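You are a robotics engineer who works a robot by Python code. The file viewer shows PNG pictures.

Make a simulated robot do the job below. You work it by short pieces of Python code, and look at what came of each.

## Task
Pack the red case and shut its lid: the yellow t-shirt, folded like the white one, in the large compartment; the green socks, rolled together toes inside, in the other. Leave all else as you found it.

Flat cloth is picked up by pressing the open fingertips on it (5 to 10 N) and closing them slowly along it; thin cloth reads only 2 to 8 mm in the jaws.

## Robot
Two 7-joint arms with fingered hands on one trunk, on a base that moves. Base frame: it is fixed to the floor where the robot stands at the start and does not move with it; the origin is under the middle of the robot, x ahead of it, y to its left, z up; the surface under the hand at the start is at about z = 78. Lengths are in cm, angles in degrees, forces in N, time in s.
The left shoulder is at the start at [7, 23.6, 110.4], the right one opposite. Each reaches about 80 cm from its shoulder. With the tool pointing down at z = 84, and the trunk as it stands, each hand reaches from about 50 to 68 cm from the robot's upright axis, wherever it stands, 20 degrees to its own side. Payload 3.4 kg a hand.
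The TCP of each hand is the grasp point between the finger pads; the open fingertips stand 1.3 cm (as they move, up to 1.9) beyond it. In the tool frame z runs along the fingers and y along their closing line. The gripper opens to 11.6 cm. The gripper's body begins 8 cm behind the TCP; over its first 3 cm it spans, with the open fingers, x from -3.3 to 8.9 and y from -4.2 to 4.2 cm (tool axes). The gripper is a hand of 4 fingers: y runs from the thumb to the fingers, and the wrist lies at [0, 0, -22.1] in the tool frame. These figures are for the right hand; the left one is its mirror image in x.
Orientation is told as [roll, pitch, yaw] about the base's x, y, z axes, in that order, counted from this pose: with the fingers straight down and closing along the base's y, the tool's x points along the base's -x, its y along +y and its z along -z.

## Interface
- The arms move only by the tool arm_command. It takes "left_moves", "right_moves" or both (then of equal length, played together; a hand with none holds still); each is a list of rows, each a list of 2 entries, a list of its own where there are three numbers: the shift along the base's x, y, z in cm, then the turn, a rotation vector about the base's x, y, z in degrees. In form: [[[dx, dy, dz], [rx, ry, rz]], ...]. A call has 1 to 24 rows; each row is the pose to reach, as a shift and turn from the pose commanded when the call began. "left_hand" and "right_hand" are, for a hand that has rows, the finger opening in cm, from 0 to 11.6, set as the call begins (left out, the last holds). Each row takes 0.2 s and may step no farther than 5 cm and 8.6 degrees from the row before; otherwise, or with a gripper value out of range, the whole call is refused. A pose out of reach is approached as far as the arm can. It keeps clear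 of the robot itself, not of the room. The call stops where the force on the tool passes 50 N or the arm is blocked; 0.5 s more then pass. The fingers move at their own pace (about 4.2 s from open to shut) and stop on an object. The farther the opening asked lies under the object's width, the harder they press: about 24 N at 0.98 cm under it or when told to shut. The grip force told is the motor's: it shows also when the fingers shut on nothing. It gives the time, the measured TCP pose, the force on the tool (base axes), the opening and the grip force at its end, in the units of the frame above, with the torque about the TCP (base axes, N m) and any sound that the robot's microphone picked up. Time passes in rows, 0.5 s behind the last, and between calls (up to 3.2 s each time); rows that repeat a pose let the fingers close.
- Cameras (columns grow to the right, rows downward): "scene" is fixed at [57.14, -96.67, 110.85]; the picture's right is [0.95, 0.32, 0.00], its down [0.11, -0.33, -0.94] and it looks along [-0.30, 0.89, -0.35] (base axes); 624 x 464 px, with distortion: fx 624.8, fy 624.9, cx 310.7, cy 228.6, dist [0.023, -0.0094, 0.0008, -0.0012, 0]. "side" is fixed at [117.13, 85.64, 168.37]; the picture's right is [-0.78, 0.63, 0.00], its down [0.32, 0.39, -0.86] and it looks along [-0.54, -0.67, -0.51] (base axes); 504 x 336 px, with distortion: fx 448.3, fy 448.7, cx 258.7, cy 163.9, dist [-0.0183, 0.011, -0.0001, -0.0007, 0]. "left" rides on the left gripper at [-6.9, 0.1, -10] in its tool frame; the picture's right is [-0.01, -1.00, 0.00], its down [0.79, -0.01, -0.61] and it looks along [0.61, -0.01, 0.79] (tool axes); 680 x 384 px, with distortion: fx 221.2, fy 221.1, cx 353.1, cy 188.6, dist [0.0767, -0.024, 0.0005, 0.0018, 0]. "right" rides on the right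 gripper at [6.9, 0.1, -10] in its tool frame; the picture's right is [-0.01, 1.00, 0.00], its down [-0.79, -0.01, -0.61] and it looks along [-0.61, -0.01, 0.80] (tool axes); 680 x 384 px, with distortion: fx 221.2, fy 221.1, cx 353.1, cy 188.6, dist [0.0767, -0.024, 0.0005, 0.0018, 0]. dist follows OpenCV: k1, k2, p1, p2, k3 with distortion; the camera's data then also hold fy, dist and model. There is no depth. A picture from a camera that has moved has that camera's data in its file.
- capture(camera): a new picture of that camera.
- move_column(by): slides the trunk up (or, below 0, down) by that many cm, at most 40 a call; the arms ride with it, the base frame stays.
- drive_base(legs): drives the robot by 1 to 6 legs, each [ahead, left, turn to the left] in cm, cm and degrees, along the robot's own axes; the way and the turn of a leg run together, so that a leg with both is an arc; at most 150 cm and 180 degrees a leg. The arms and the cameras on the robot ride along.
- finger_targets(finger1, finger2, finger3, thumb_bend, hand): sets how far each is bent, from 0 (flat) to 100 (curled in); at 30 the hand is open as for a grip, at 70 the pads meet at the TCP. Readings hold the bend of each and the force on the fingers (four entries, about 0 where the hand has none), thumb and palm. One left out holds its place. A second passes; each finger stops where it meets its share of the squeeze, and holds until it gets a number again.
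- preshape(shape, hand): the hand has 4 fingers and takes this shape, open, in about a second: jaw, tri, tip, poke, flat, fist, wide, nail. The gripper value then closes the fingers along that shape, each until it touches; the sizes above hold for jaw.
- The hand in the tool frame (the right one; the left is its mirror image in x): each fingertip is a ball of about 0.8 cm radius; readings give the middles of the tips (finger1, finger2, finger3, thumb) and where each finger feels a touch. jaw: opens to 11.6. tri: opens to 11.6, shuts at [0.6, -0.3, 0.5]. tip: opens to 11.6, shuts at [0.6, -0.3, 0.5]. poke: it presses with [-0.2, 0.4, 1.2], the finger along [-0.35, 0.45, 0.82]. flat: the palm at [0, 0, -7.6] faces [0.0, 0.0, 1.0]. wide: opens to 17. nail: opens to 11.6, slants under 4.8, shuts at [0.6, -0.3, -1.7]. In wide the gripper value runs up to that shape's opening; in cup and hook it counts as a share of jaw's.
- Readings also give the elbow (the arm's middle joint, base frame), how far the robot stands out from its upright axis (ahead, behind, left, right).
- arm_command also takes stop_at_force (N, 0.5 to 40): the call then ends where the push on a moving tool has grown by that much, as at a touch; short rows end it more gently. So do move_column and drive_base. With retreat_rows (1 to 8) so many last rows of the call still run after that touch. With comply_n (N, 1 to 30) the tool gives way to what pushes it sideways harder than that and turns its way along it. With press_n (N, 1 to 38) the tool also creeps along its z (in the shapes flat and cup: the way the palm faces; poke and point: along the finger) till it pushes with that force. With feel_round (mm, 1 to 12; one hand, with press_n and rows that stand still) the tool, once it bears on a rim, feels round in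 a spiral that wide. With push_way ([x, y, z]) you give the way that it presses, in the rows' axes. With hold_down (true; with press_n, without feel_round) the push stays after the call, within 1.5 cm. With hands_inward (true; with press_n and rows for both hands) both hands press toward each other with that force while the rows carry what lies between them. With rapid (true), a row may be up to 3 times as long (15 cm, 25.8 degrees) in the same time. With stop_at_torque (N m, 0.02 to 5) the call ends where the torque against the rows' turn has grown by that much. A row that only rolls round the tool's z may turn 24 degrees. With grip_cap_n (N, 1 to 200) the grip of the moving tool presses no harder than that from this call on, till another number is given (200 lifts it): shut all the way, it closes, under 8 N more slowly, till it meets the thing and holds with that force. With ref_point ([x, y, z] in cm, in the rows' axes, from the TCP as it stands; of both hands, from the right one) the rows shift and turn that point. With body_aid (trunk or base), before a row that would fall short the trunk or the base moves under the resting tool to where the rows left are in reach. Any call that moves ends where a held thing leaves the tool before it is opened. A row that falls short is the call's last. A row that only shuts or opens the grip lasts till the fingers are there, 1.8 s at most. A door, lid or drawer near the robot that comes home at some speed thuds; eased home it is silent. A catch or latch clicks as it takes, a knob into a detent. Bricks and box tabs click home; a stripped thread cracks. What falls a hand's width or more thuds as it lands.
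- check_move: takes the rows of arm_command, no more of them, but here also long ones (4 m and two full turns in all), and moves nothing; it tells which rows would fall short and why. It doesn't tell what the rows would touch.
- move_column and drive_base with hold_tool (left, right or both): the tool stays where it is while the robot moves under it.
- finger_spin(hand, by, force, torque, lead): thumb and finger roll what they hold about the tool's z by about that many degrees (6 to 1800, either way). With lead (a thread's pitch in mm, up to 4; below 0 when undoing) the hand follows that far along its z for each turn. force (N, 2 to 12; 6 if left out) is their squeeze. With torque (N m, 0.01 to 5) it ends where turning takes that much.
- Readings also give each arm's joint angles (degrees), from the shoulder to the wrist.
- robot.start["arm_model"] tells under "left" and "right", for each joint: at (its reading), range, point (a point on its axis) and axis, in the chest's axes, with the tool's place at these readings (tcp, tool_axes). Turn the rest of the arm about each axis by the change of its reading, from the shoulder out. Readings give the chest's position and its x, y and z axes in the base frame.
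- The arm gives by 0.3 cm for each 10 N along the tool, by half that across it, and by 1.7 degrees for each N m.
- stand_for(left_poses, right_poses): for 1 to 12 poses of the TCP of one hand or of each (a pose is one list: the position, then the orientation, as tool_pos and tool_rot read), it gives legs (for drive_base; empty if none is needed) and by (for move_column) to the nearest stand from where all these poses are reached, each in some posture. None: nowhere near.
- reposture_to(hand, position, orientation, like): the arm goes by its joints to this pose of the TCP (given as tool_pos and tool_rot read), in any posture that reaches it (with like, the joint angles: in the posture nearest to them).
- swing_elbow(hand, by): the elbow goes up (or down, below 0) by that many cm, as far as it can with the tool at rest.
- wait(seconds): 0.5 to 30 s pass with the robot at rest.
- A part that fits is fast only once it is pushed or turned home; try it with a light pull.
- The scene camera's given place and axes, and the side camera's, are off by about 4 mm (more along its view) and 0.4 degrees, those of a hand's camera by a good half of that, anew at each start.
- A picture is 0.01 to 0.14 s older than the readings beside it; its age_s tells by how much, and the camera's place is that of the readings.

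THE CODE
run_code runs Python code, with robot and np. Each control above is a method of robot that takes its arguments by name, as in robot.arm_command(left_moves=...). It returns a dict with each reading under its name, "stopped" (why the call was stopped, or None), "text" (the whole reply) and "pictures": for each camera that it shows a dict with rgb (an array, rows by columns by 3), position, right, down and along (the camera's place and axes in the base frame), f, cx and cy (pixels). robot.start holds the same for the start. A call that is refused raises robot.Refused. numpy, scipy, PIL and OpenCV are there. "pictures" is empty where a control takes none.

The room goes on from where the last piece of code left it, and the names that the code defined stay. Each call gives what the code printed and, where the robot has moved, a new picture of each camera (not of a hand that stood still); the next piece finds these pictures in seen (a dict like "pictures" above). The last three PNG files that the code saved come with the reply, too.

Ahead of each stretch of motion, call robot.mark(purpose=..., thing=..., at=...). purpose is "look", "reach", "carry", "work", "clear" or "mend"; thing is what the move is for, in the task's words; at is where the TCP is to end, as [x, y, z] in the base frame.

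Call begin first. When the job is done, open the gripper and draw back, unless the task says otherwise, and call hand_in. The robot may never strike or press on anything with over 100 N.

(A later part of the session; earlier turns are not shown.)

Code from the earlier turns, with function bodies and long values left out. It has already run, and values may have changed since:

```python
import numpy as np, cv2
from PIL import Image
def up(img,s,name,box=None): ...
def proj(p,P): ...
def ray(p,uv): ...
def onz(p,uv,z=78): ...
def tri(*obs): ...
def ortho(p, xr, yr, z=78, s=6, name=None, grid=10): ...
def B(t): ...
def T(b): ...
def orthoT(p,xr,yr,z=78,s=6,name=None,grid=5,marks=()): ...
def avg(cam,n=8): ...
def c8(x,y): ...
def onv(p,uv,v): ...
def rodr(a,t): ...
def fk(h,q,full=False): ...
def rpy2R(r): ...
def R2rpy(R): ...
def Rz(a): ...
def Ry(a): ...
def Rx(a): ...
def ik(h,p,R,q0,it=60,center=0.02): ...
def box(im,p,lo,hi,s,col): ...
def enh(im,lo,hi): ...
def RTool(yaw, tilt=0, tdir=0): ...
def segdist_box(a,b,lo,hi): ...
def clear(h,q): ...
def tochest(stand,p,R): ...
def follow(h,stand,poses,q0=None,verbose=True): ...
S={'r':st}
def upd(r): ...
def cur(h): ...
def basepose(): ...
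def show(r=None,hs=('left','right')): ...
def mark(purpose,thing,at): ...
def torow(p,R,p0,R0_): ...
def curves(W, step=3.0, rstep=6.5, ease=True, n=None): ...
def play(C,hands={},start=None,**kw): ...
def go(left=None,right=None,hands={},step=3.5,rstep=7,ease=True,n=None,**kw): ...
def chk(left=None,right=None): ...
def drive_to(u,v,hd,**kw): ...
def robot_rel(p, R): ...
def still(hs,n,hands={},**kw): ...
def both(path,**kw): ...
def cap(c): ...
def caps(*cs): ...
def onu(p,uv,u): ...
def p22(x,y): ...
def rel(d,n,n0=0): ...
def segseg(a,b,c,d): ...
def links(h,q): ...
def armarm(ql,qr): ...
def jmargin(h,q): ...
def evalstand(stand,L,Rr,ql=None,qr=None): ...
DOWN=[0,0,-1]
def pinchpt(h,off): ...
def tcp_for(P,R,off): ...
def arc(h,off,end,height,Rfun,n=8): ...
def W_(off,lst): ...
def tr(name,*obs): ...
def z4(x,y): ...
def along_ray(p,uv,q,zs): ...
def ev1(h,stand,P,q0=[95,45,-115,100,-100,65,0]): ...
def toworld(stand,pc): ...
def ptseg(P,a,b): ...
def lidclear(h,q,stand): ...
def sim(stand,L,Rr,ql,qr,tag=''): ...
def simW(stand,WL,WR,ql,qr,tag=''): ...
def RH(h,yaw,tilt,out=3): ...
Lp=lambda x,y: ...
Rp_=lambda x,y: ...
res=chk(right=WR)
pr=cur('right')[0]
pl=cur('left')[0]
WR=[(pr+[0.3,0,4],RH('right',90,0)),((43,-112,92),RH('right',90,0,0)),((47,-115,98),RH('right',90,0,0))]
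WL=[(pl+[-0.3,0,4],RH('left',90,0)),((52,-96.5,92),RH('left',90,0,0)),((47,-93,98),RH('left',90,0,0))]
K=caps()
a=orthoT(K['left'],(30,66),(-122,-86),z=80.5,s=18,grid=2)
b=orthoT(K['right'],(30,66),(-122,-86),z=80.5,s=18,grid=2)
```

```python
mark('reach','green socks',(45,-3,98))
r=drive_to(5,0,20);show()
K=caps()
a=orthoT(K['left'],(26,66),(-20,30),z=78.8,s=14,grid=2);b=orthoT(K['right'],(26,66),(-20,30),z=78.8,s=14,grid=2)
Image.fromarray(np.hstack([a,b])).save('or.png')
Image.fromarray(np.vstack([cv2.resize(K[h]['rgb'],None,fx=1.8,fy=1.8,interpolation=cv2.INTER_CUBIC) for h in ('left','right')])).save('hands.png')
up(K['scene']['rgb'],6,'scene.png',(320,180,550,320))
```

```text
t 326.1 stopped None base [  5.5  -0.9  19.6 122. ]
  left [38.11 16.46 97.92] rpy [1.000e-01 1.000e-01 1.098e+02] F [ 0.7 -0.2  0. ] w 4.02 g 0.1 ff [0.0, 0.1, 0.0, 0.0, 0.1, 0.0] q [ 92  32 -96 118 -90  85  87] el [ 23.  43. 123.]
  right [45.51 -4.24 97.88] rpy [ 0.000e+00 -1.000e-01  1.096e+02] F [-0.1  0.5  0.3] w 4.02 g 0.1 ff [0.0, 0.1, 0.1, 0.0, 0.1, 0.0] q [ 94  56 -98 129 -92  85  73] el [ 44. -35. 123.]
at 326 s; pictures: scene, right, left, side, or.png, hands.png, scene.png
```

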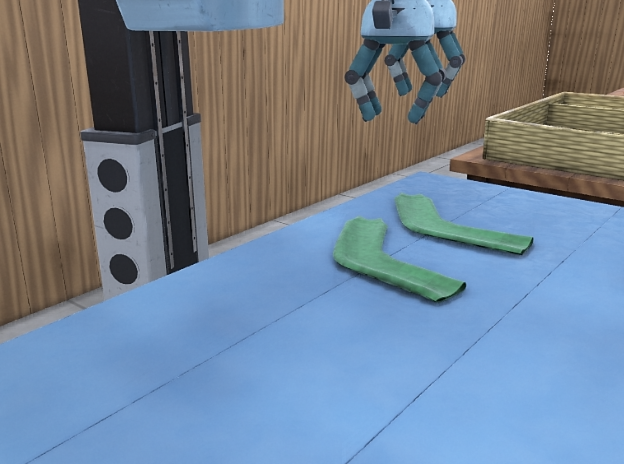

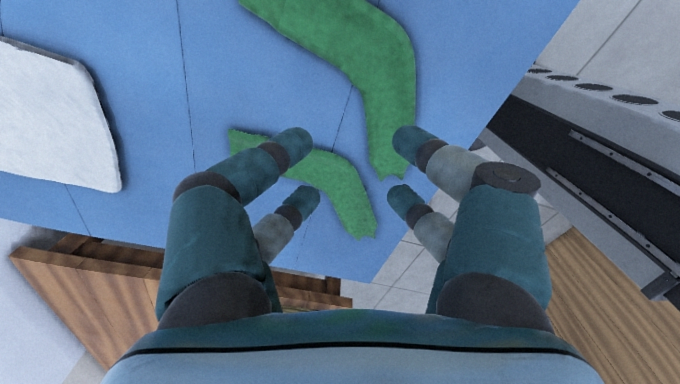

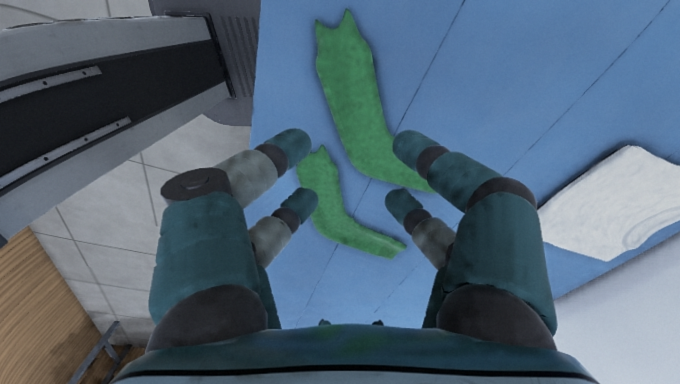

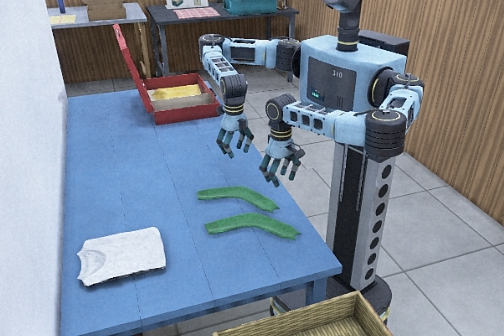

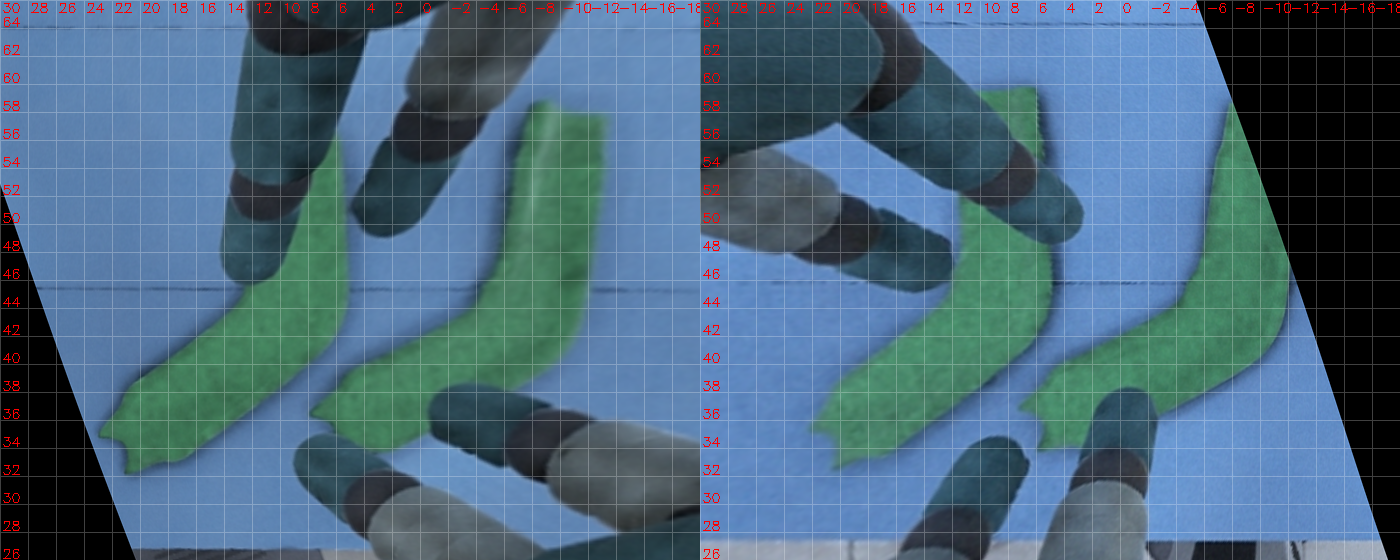

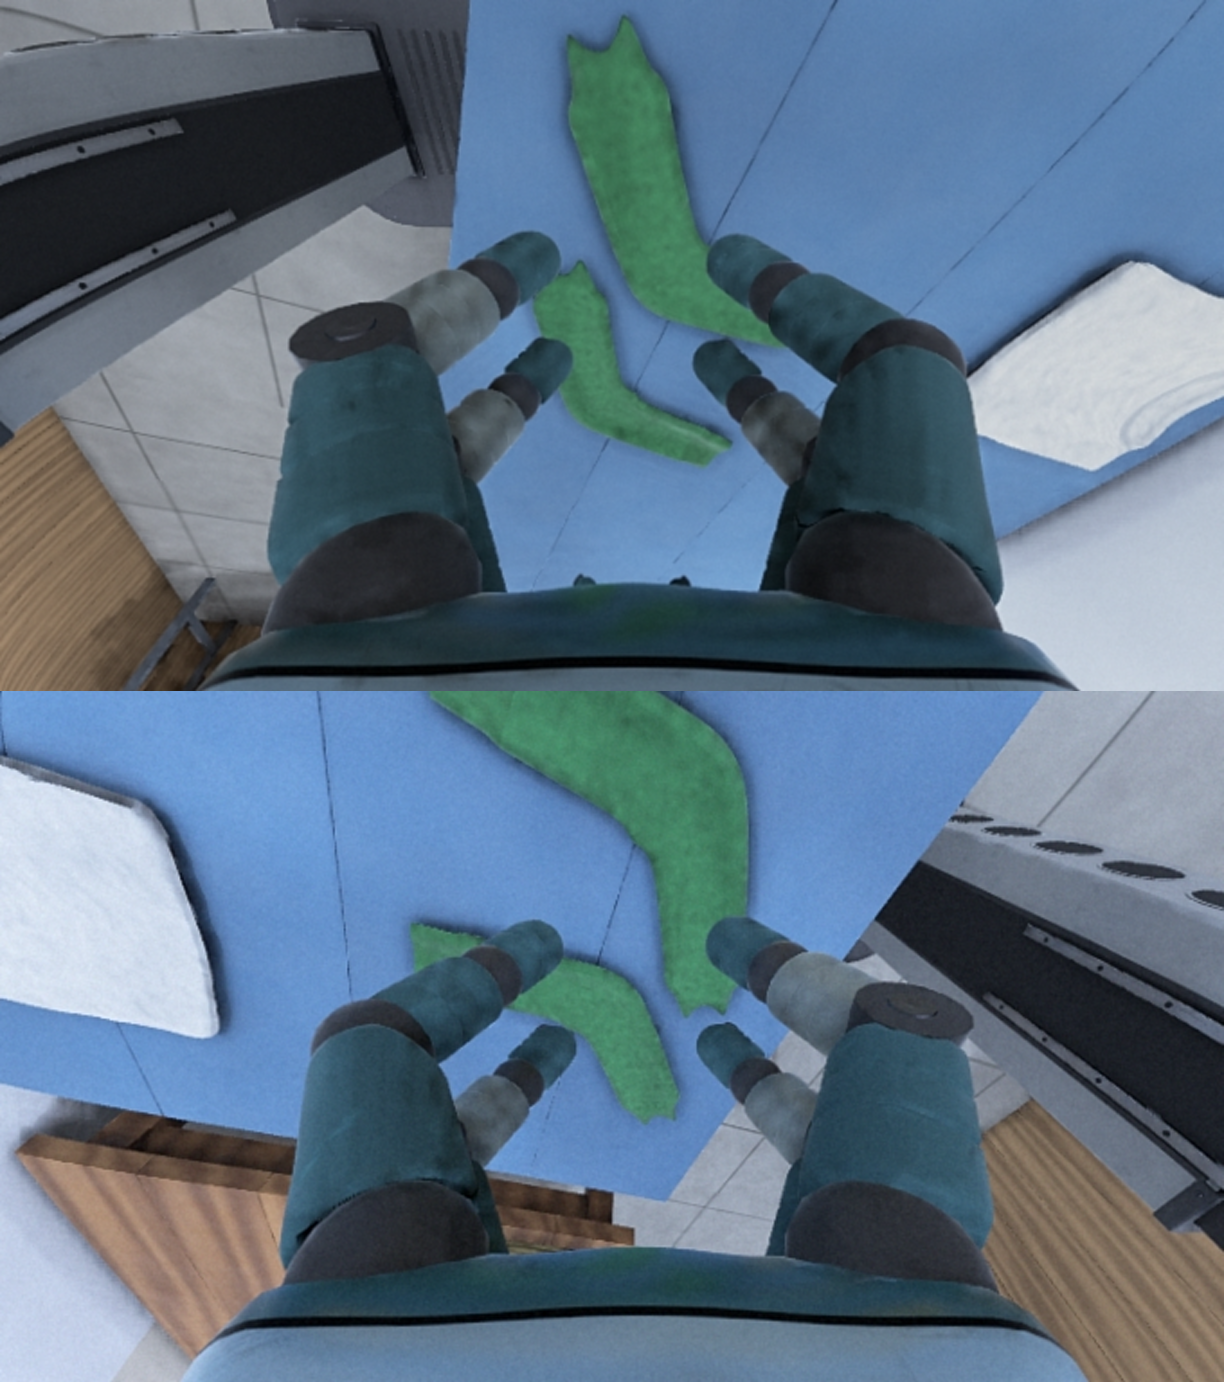

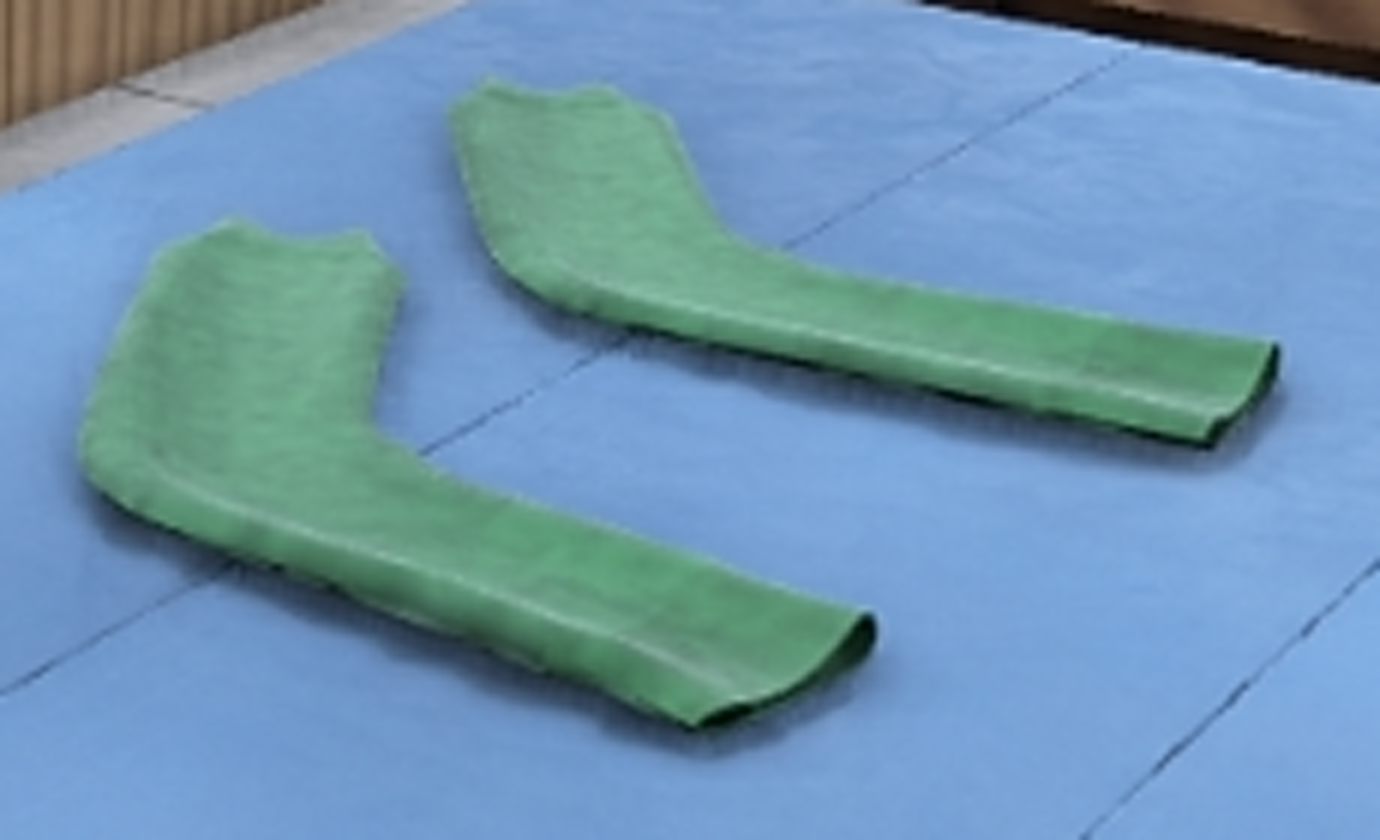

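```python
def dirv(a): return np.array([np.cos(np.radians(a)),np.sin(np.radians(a)),0.])
Pt=np.array([33.5,22,0])+4.9*dirv(-51);Pc=np.array([55.7,9.15,0])
WL=[((Pt[0],Pt[1],86),RTool(42)),((Pt[0],Pt[1],80.4),RTool(39))]
WR=[((54,7.5,87),RTool(92)),((Pc[0],Pc[1],80.4),RTool(90))]
r=S['r'];a,b=simW(basepose(),[cur('left')]+WL,[cur('right')]+WR,np.array(r['left_joint angles']),np.array(r['right_joint angles']))
def AtoB(p): 
    p=np.array(p,float);q=Rz(-10.5)@(p-[43.7,9.3,p[2]])+[42.7,-7.3,p[2]];return q
simW(basepose(),[WL[-1],(AtoB(WL[-1][0])+[0,0,6],RTool(28.5)),(AtoB(WL[-1][0]),RTool(28.5))],[WR[-1],(AtoB(WR[-1][0])+[0,0,6],RTool(79.5)),(AtoB(WR[-1][0]),RTool(79.5))],a,b)
res=chk(left=WL,right=WR)
if 'every row' in res['text']:
    mark('reach','left green sock',WR[-1][0])
    r=go(left=WL,right=WR,hands={'left':3.8,'right':3.8},step=3.2,rstep=7.5);show()
K=caps()
a=orthoT(K['left'],(28,46),(10,26),z=79,s=40,grid=2);b=orthoT(K['right'],(46,64),(1,17),z=79,s=40,grid=2)
Image.fromarray(np.hstack([a,b])).save('or.png')
```

```text
err 0.0 0.0 chest 14.4 16.1 armarm 9.0 lid 44.9 91.4 q [  67   32 -102  109 -117   74   12] [  70   18  -96   70 -104   72   75]
 err 0.0 0.0 chest 12.1 18.3 armarm 10.1 lid 43.3 77.5 q [  68    2 -105   93 -114   76   16] [  63   55  -91  101 -111   70   80]
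every row is in reach
left fingertips at the last pose, as now bent (base frame): [[41.4, 8.3, 79.9], [37.8, 6.9, 79.9], [39.7, 1.6, 80.0], [43.2, 2.9, 79.9]]
right fingertips at the last pose, as now bent (base frame): [[52.3, -10.9, 79.9], [53.5, -7.3, 79.9], [58.8, -9.2, 79.9], [57.6, -12.6, 79.9]]
t 329.5 stopped None base [  5.5  -0.9  19.6 122. ]
  left [36.55 18.28 80.38] rpy [ 0.   0.1 38.8] F [-0.7  0.3 -0.8] w 3.8 g 0.0 ff [0.0, 0.0, 0.0, 0.0, 0.0, 0.0] q [  77   30 -113  110 -112   67   16] el [ 23.  42. 116.]
  right [55.65  9.22 80.36] rpy [ 0.1  0.  90.1] F [ 0.4 -0.8  0. ] w 3.76 g 0.1 ff [0.0, 0.0, 0.0, 0.0, 0.0, 0.0] q [  74   18 -102   71 -100   69   76] el [ 46. -18. 114.]
at 330 s; pictures: scene, right, left, side, or.png
```

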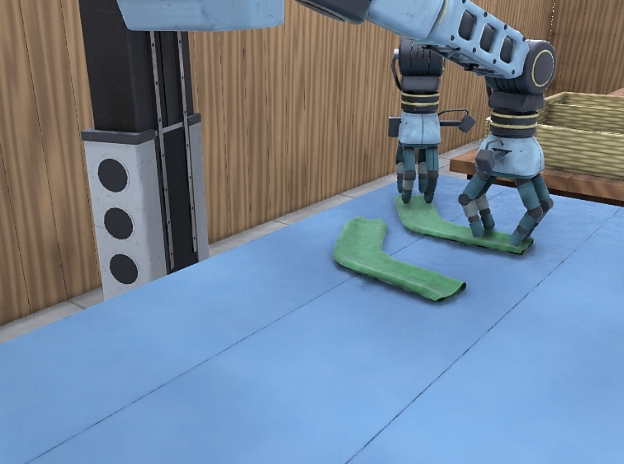

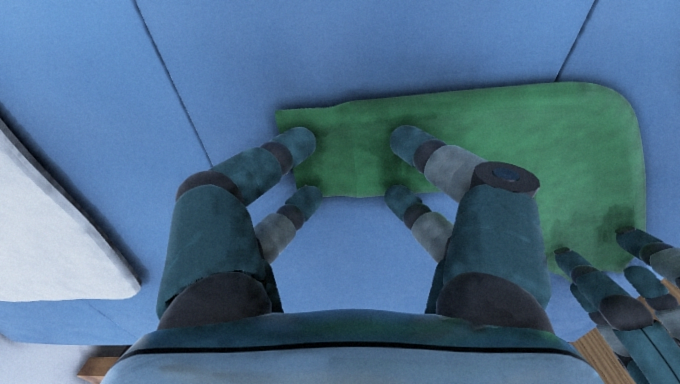

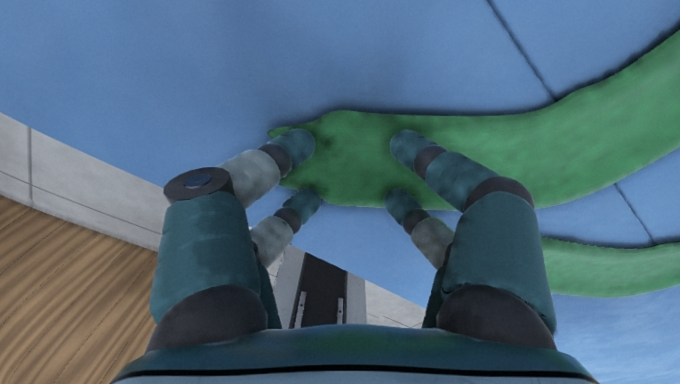

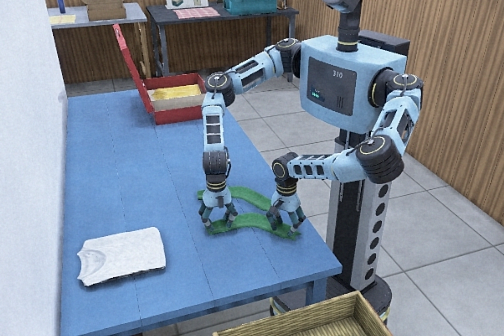

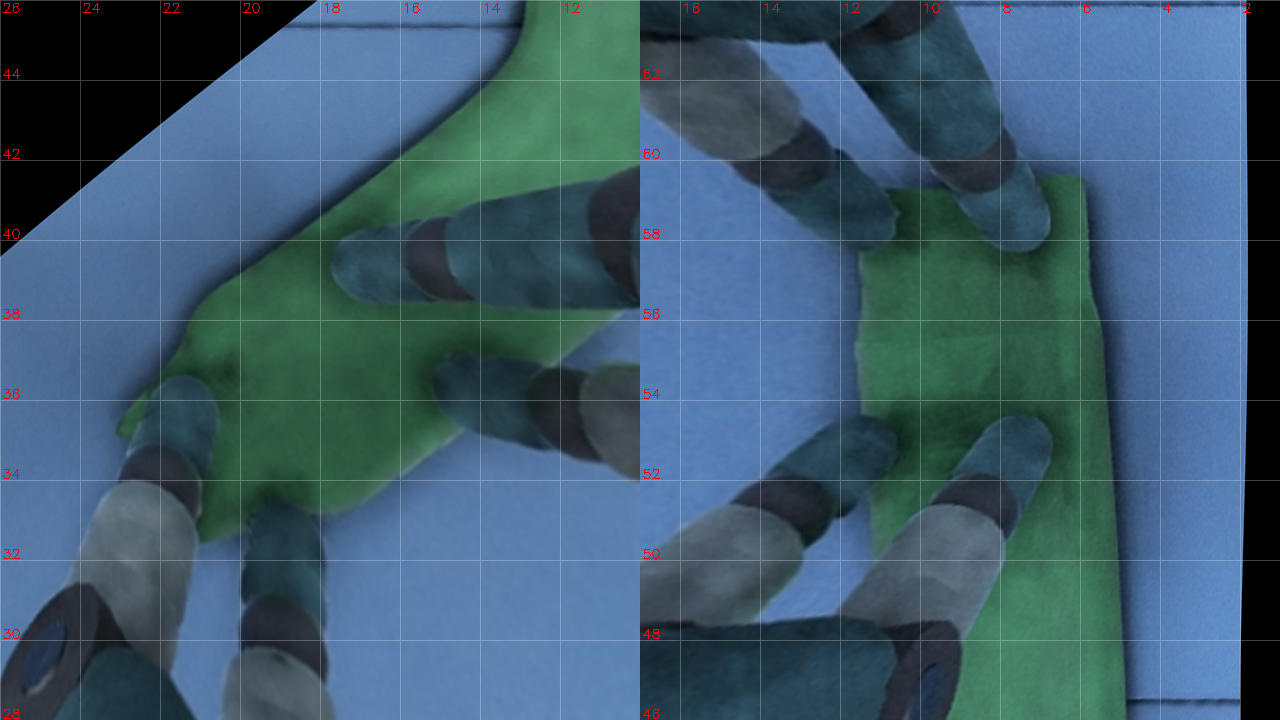

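```python
a=rel(0.4*dirv(-51)+[0,0,-0.5],2);b=rel((-0.25,-0.55,-0.5),2)
r=upd(robot.arm_command(left_moves=a+[a[-1]]*5,right_moves=b+[b[-1]]*5,press_n=7,push_way=DOWN));show()
a=rel(1.5*dirv(-51),6,1);b=rel((-1.5,0,0),6,1)
r=upd(robot.arm_command(left_moves=a+[a[-1]],right_moves=b+[b[-1]],left_hand=0.0,right_hand=0.0,press_n=7,push_way=DOWN));show()
K=caps()
Image.fromarray(np.hstack([cv2.resize(K[h]['rgb'][60:330,230:480],None,fx=3,fy=3,interpolation=cv2.INTER_CUBIC) for h in ('left','right')])).save('hands.png')
up(K['scene']['rgb'],6,'scene.png',(320,170,550,320))
```

```text
t 331.5 stopped None base [  5.5  -0.9  19.6 122. ]
  left [36.77 17.95 79.52] rpy [-0.1  0.  38.8] F [-0.   2.1  7.2] w 3.71 g 0.1 ff [0.0, 0.1, 0.1, 0.1, 0.0, 0.1] q [  76   28 -113  107 -112   66   15] el [ 23.  42. 115.]
  right [55.38  8.81 79.52] rpy [ 0.  -0.1 90.1] F [ 1.5 -0.   8.9] w 3.74 g 0.0 ff [0.1, 0.0, 0.0, 0.0, 0.0, 0.0] q [  73   18 -102   71 -101   68   76] el [ 46. -18. 114.]
t 335.6 stopped None base [  5.5  -0.9  19.6 122. ]
  left [37.71 16.82 79.54] rpy [-0.1  0.1 38.8] F [-2.2  3.2  9.1] w 0.03 g 23.8 ff [0.0, 0.0, 0.1, 0.1, 0.0, 0.1] q [  76   26 -112  105 -111   67   15] el [ 24.  41. 115.]
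  right [53.93  8.75 79.61] rpy [ 0.  -0.2 90. ] F [ 1.9 -0.5  5.8] w 0.0 g 23.6 ff [0.0, 0.0, 0.0, 0.0, 0.0, 0.1] q [  73   20 -103   75 -102   68   80] el [ 46. -18. 114.]
at 336 s; pictures: scene, right, left, side, hands.png, scene.png
```

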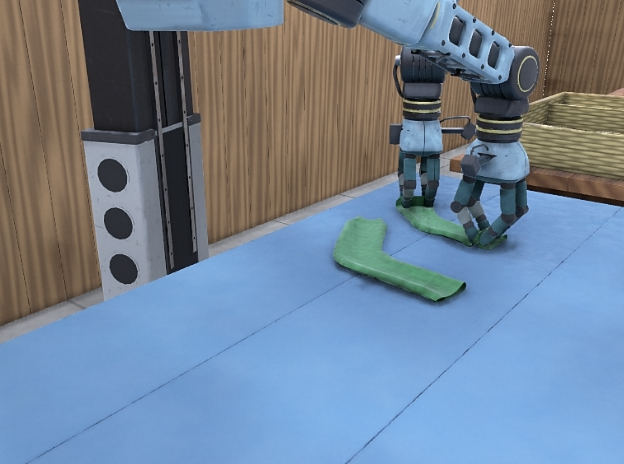

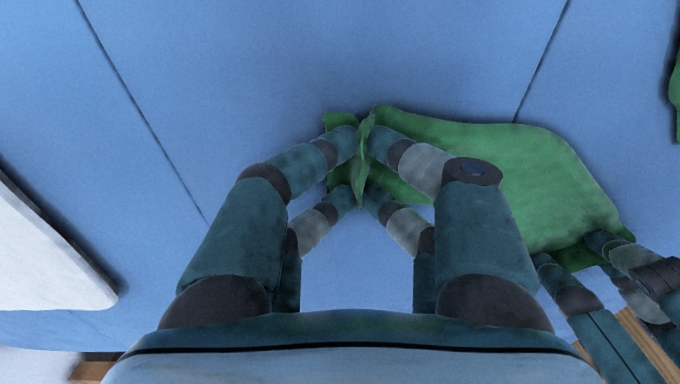

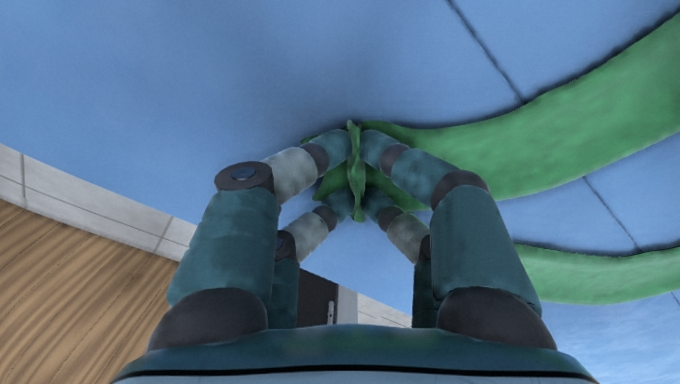

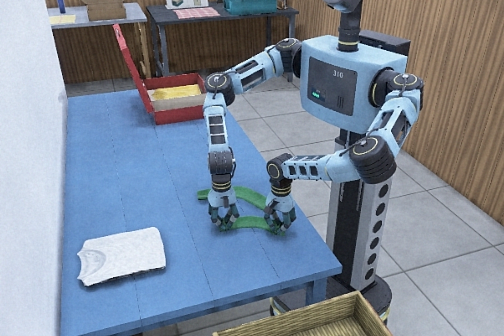

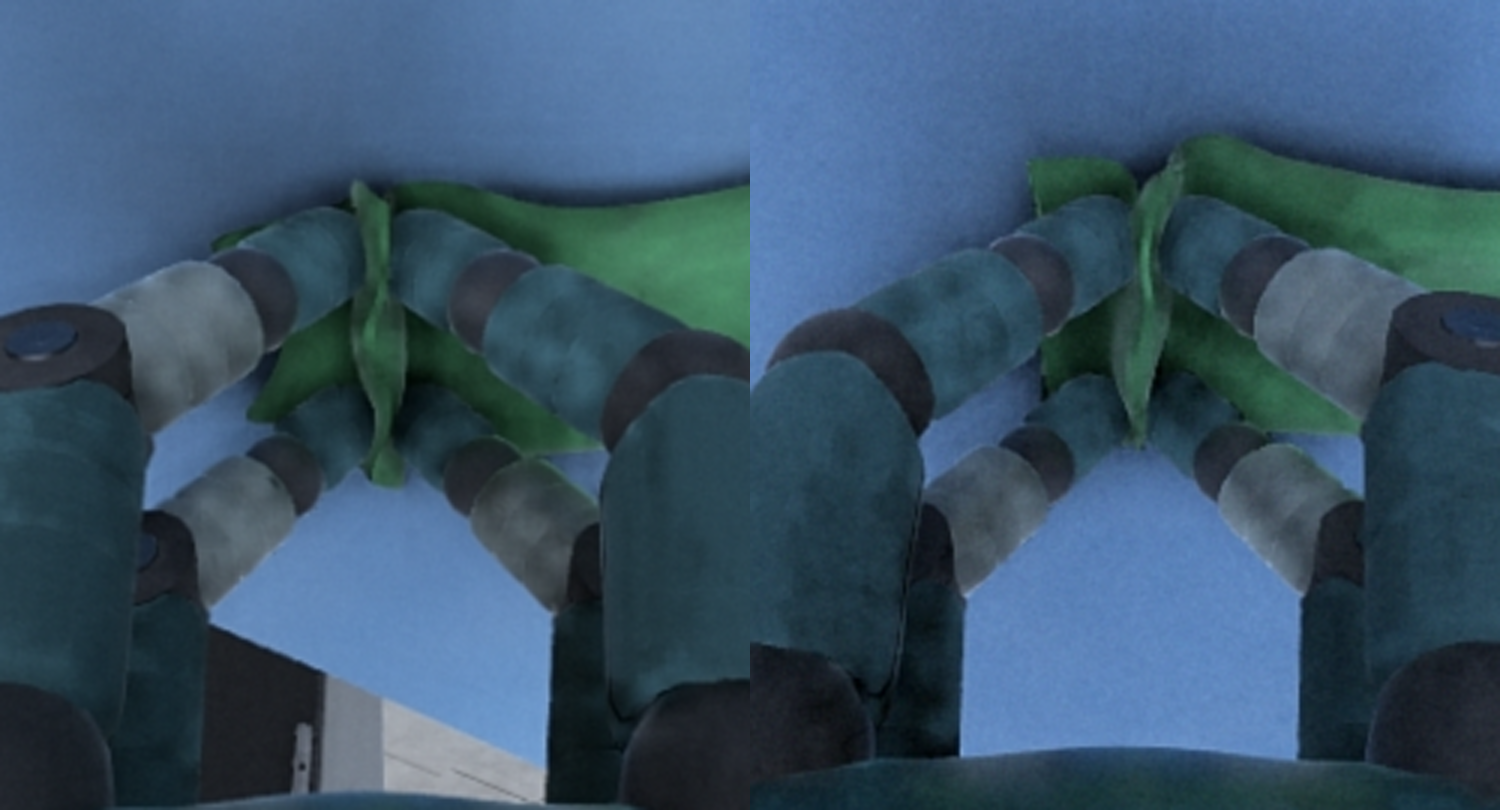

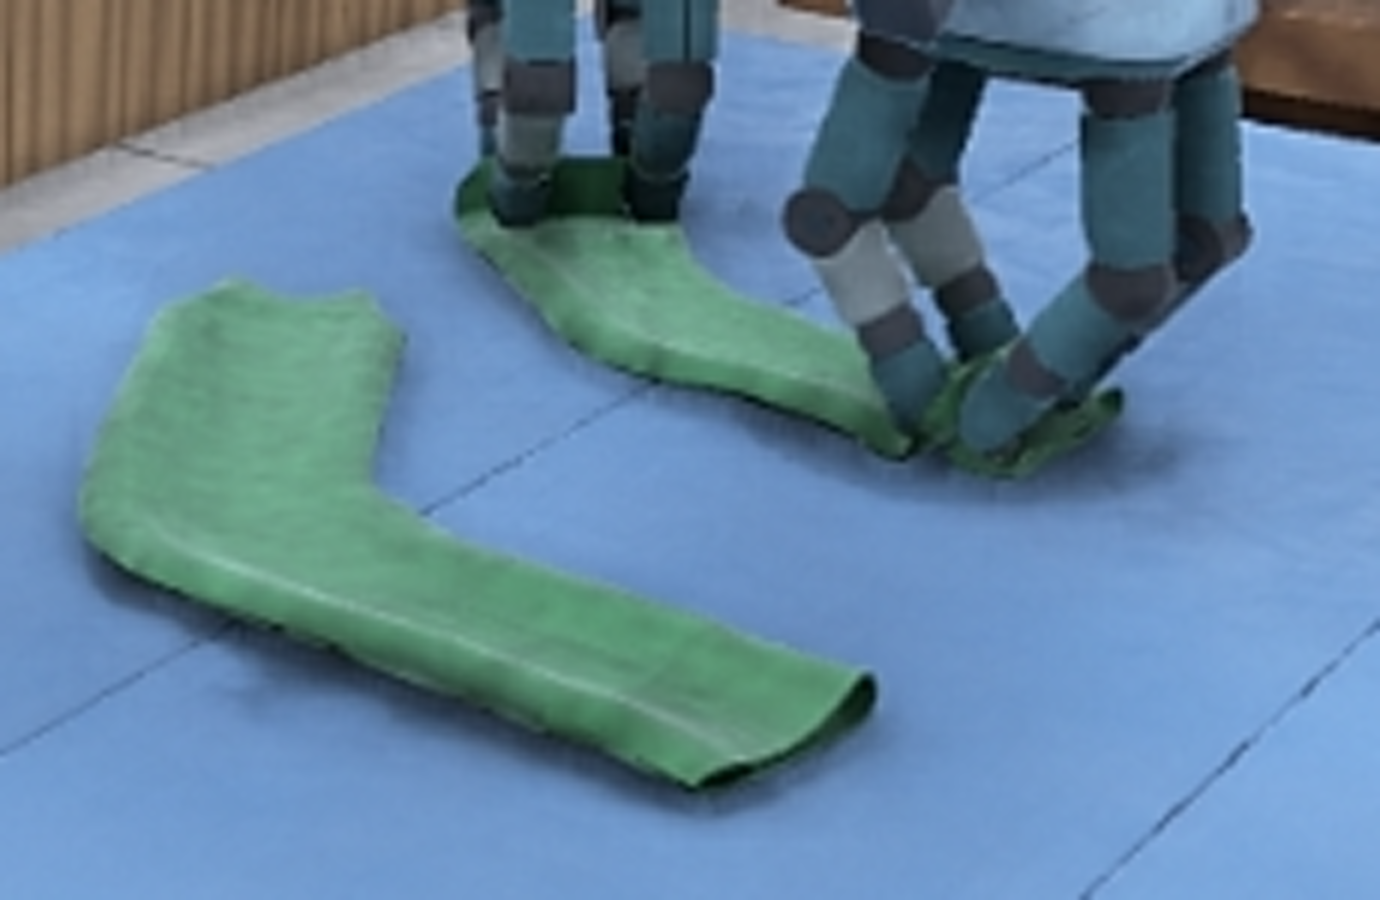

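```python
def AtoB(p,dz=0): 
    p=np.array(p,float);return Rz(-9.6)@(p-[46.5,15.3,p[2]])+[46.8,-2.05,p[2]+dz]
pl,Rl0=cur('left');pr,Rr0=cur('right')
ch=(pr-pl)*[1,1,0];ch/=np.linalg.norm(ch)
pl=pl+0.2*ch;pr=pr-0.2*ch
TL=AtoB(pl);TR=AtoB(pr);RLB=Rz(-9.6)@RTool(39);RRB=Rz(-9.6)@RTool(90)
print(TL,TR)
WL=[(pl+[0,-0.3,3.5],Rl0),((pl+TL)/2+[0,2,7.5],Rz(-4)@RTool(39)),(TL+[0,0,6],RLB)]
WR=[(pr+[0,-0.3,3.5],Rr0),((pr+TR)/2+[0,2,7.5],Rz(-4)@RTool(90)),(TR+[0,0,6],RRB)]
mark('carry','left green sock',TR+[0,0,1])
r=go(left=WL,right=WR,step=2.2);show()
K=caps()
Image.fromarray(np.vstack([cv2.resize(K[h]['rgb'],None,fx=1.8,fy=1.8,interpolation=cv2.INTER_CUBIC) for h in ('left','right')])).save('hands.png')
up(K['scene']['rgb'],6,'scene.png',(300,160,520,320))
up(K['side']['rgb'],10,'side.png',(180,160,300,240))
```

```text
[38.55191786  0.79193744 79.54      ] [52.87192775 -9.63179383 79.61      ]
t 339.1 stopped None base [  5.5  -0.9  19.6 121.9]
  left [38.59  0.64 85.23] rpy [ 0.1  0.2 29.7] F [-0.6  1.1 -0.9] w 0.03 g 24.3 ff [0.1, 0.0, 0.0, 0.0, 0.0, 0.0] q [  77   -2 -105   94 -104   77   19] el [ 30.  29. 115.]
  right [52.86 -9.82 85.31] rpy [ 0.1  0.2 80.6] F [ 0.3 -1.4 -0.8] w 0.0 g 23.4 ff [0.1, 0.0, 0.0, 0.0, 0.0, 0.1] q [  80   59 -105  111 -104   70   84] el [ 42. -36. 118.]
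at 339 s; pictures: scene, right, left, side, hands.png, scene.png, side.png
```

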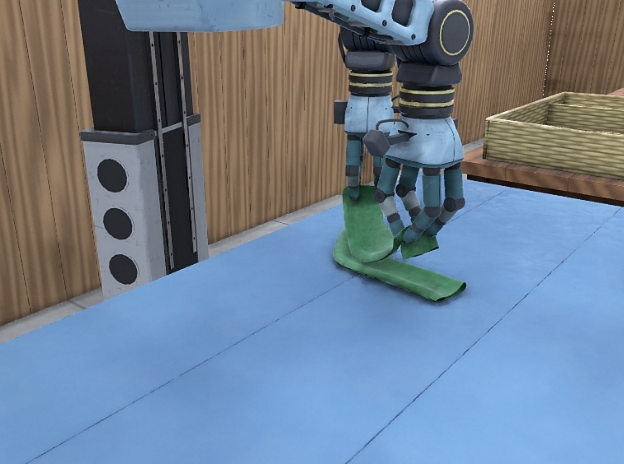

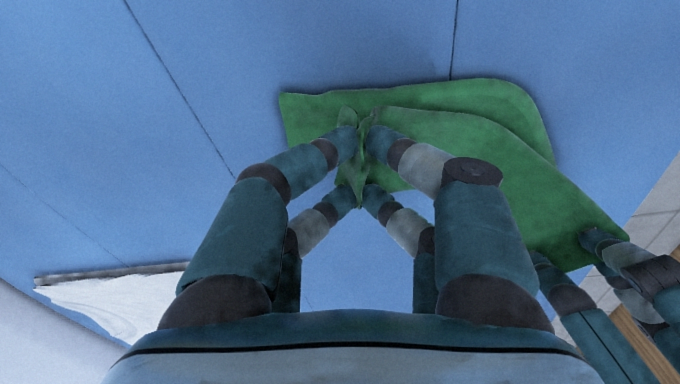

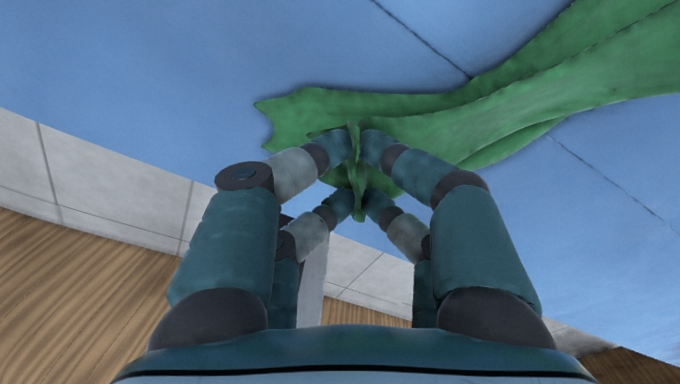

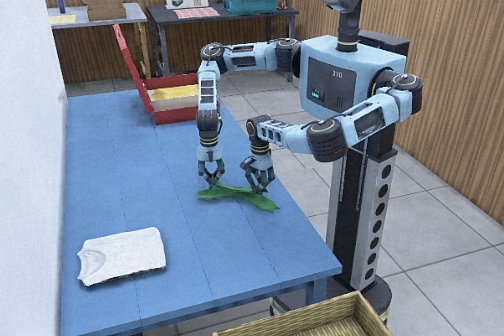

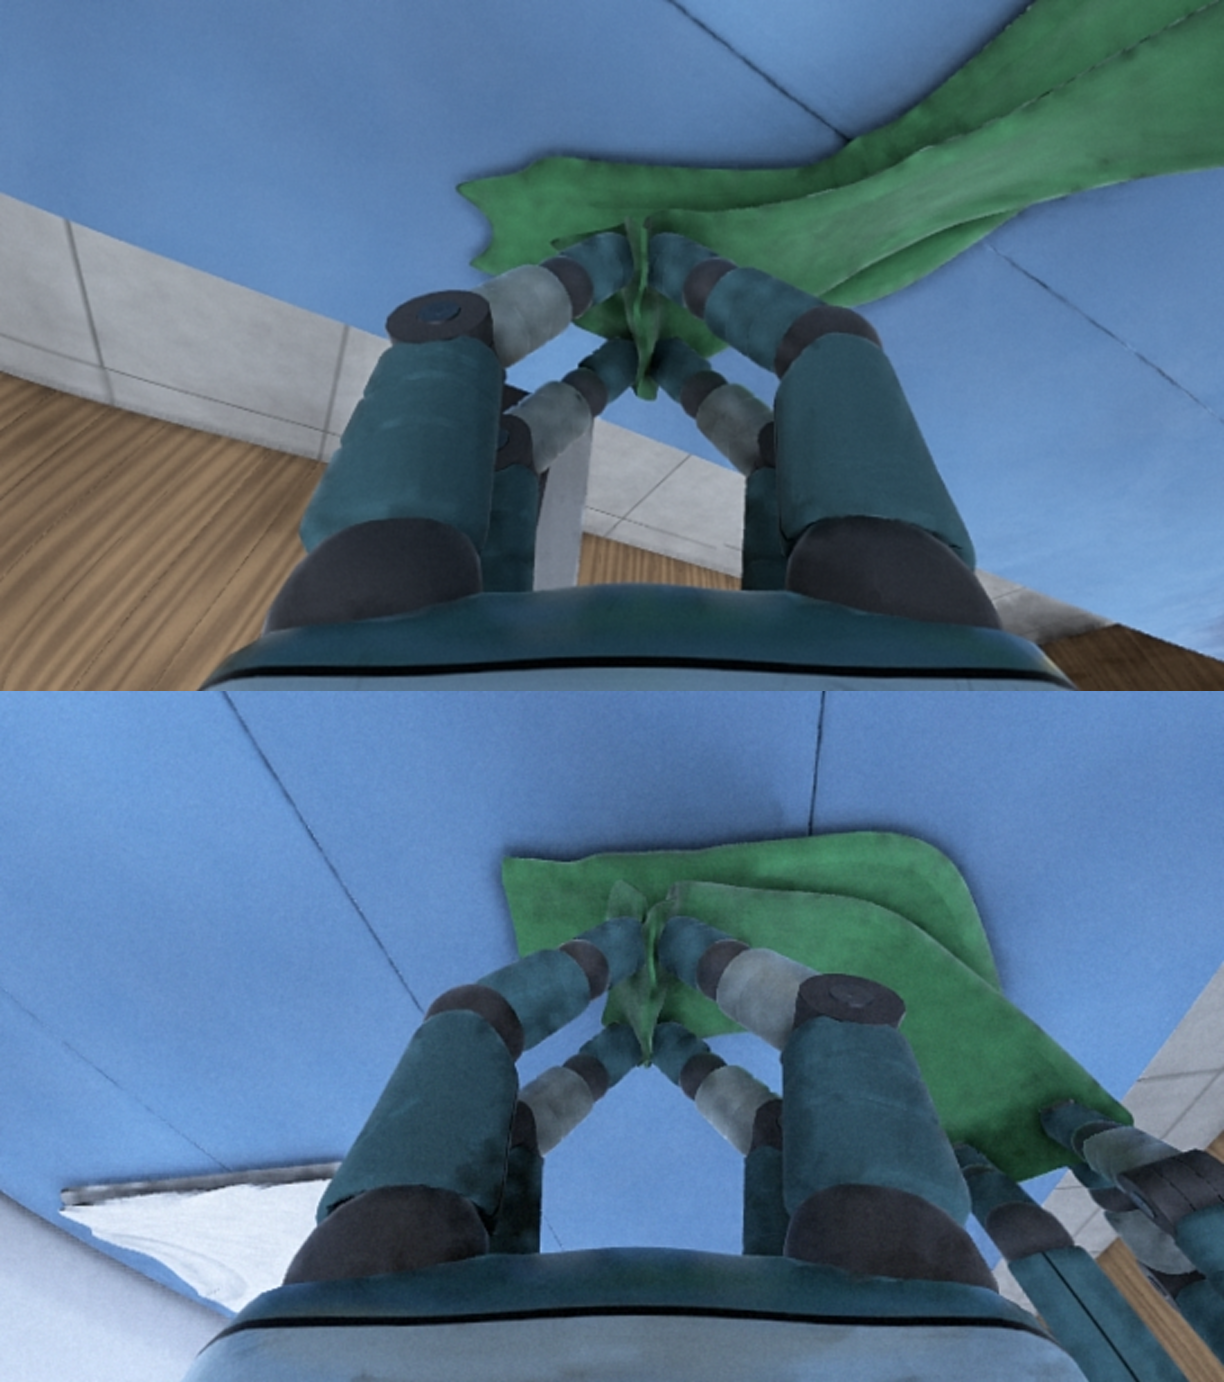

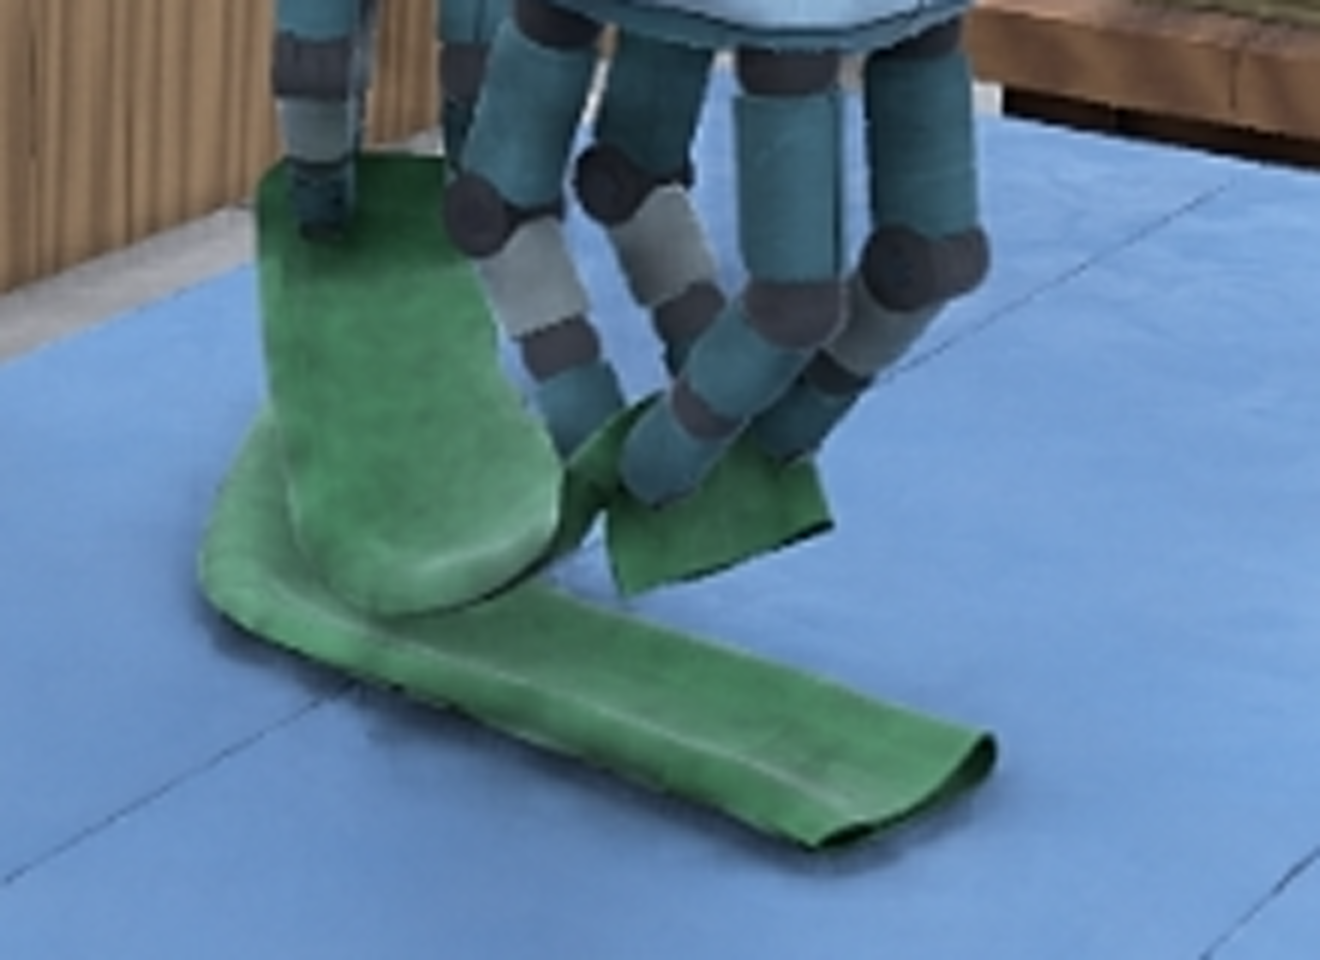

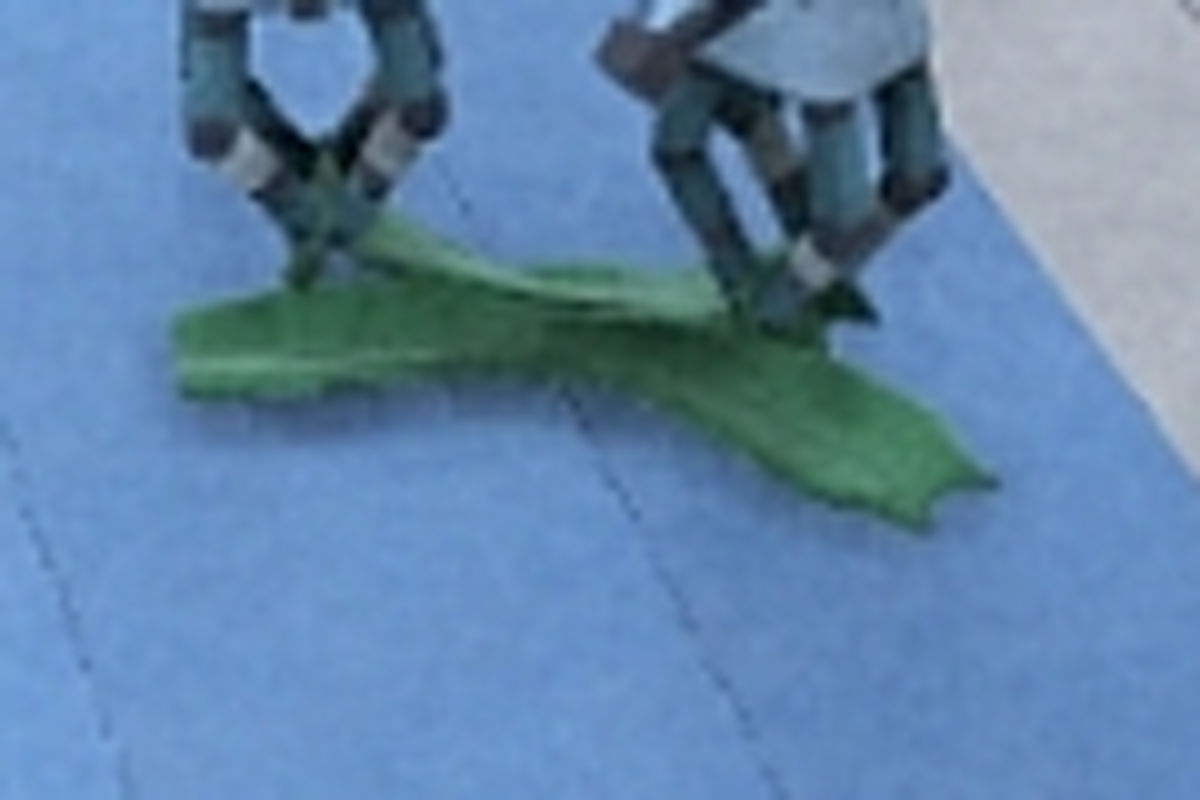

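```python
hd=np.array([-0.6,-0.8,0])
WL=[(TL+1.3*hd+[0,0,4.0],RLB),(TL+0.7*hd+[0,0,2.3],RLB),(TL+[0,0,0.45],RLB)]
WR=[(TR+1.3*hd+[0,0,4.0],RRB),(TR+0.7*hd+[0,0,2.3],RRB),(TR+[0,0,0.4],RRB)]
r=go(left=WL,right=WR,step=1.2);show()
K1=caps()
up(K1['scene']['rgb'],6,'scene1.png',(300,160,520,320))
a=rel(-1.5*dirv(-60.6),7,1);b=rel(1.5*dirv(-9.6),7,1)
r=upd(robot.arm_command(left_moves=a,right_moves=b,left_hand=3.9,right_hand=3.9));show()
K=caps()
Image.fromarray(np.vstack([cv2.resize(K[h]['rgb'],None,fx=1.8,fy=1.8,interpolation=cv2.INTER_CUBIC) for h in ('left','right')])).save('hands.png')
up(K['scene']['rgb'],6,'scene.png',(300,160,520,320))
```

```text
t 341.3 stopped None base [  5.5  -0.9  19.6 121.9]
  left [38.51  0.84 79.99] rpy [ 0.2 -0.2 29.1] F [-0.3  0.2 -0.8] w 0.03 g 24.1 ff [0.0, 0.0, 0.1, 0.1, 0.0, 0.1] q [  72   -4 -110   88 -108   72   17] el [ 30.  28. 113.]
  right [52.88 -9.58 80.04] rpy [ 0.   0.  80.1] F [ 0.4 -1.4  0.6] w 0.0 g 24.1 ff [0.1, 0.0, 0.1, 0.1, 0.0, 0.1] q [  74   55 -107  105 -108   64   85] el [ 43. -35. 116.]
t 344.7 stopped None base [  5.5  -0.9  19.6 121.9]
  left [37.82  2.14 80.01] rpy [ 0.2 -0.3 29.1] F [-0.3  0.1 -1.5] w 2.79 g 0.4 ff [0.0, 0.1, 0.0, 0.0, 0.0, 0.1] q [  73   -1 -110   92 -109   71   18] el [ 29.  29. 113.]
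  right [54.31 -9.81 80.04] rpy [ 0.  -0.1 80.1] F [-0.3 -1.5 -0.7] w 3.87 g 0.1 ff [0.0, 0.1, 0.1, 0.0, 0.0, 0.0] q [  74   55 -106  102 -106   64   82] el [ 43. -35. 116.]
at 345 s; pictures: scene, right, left, side, scene1.png, hands.png, scene.png
```

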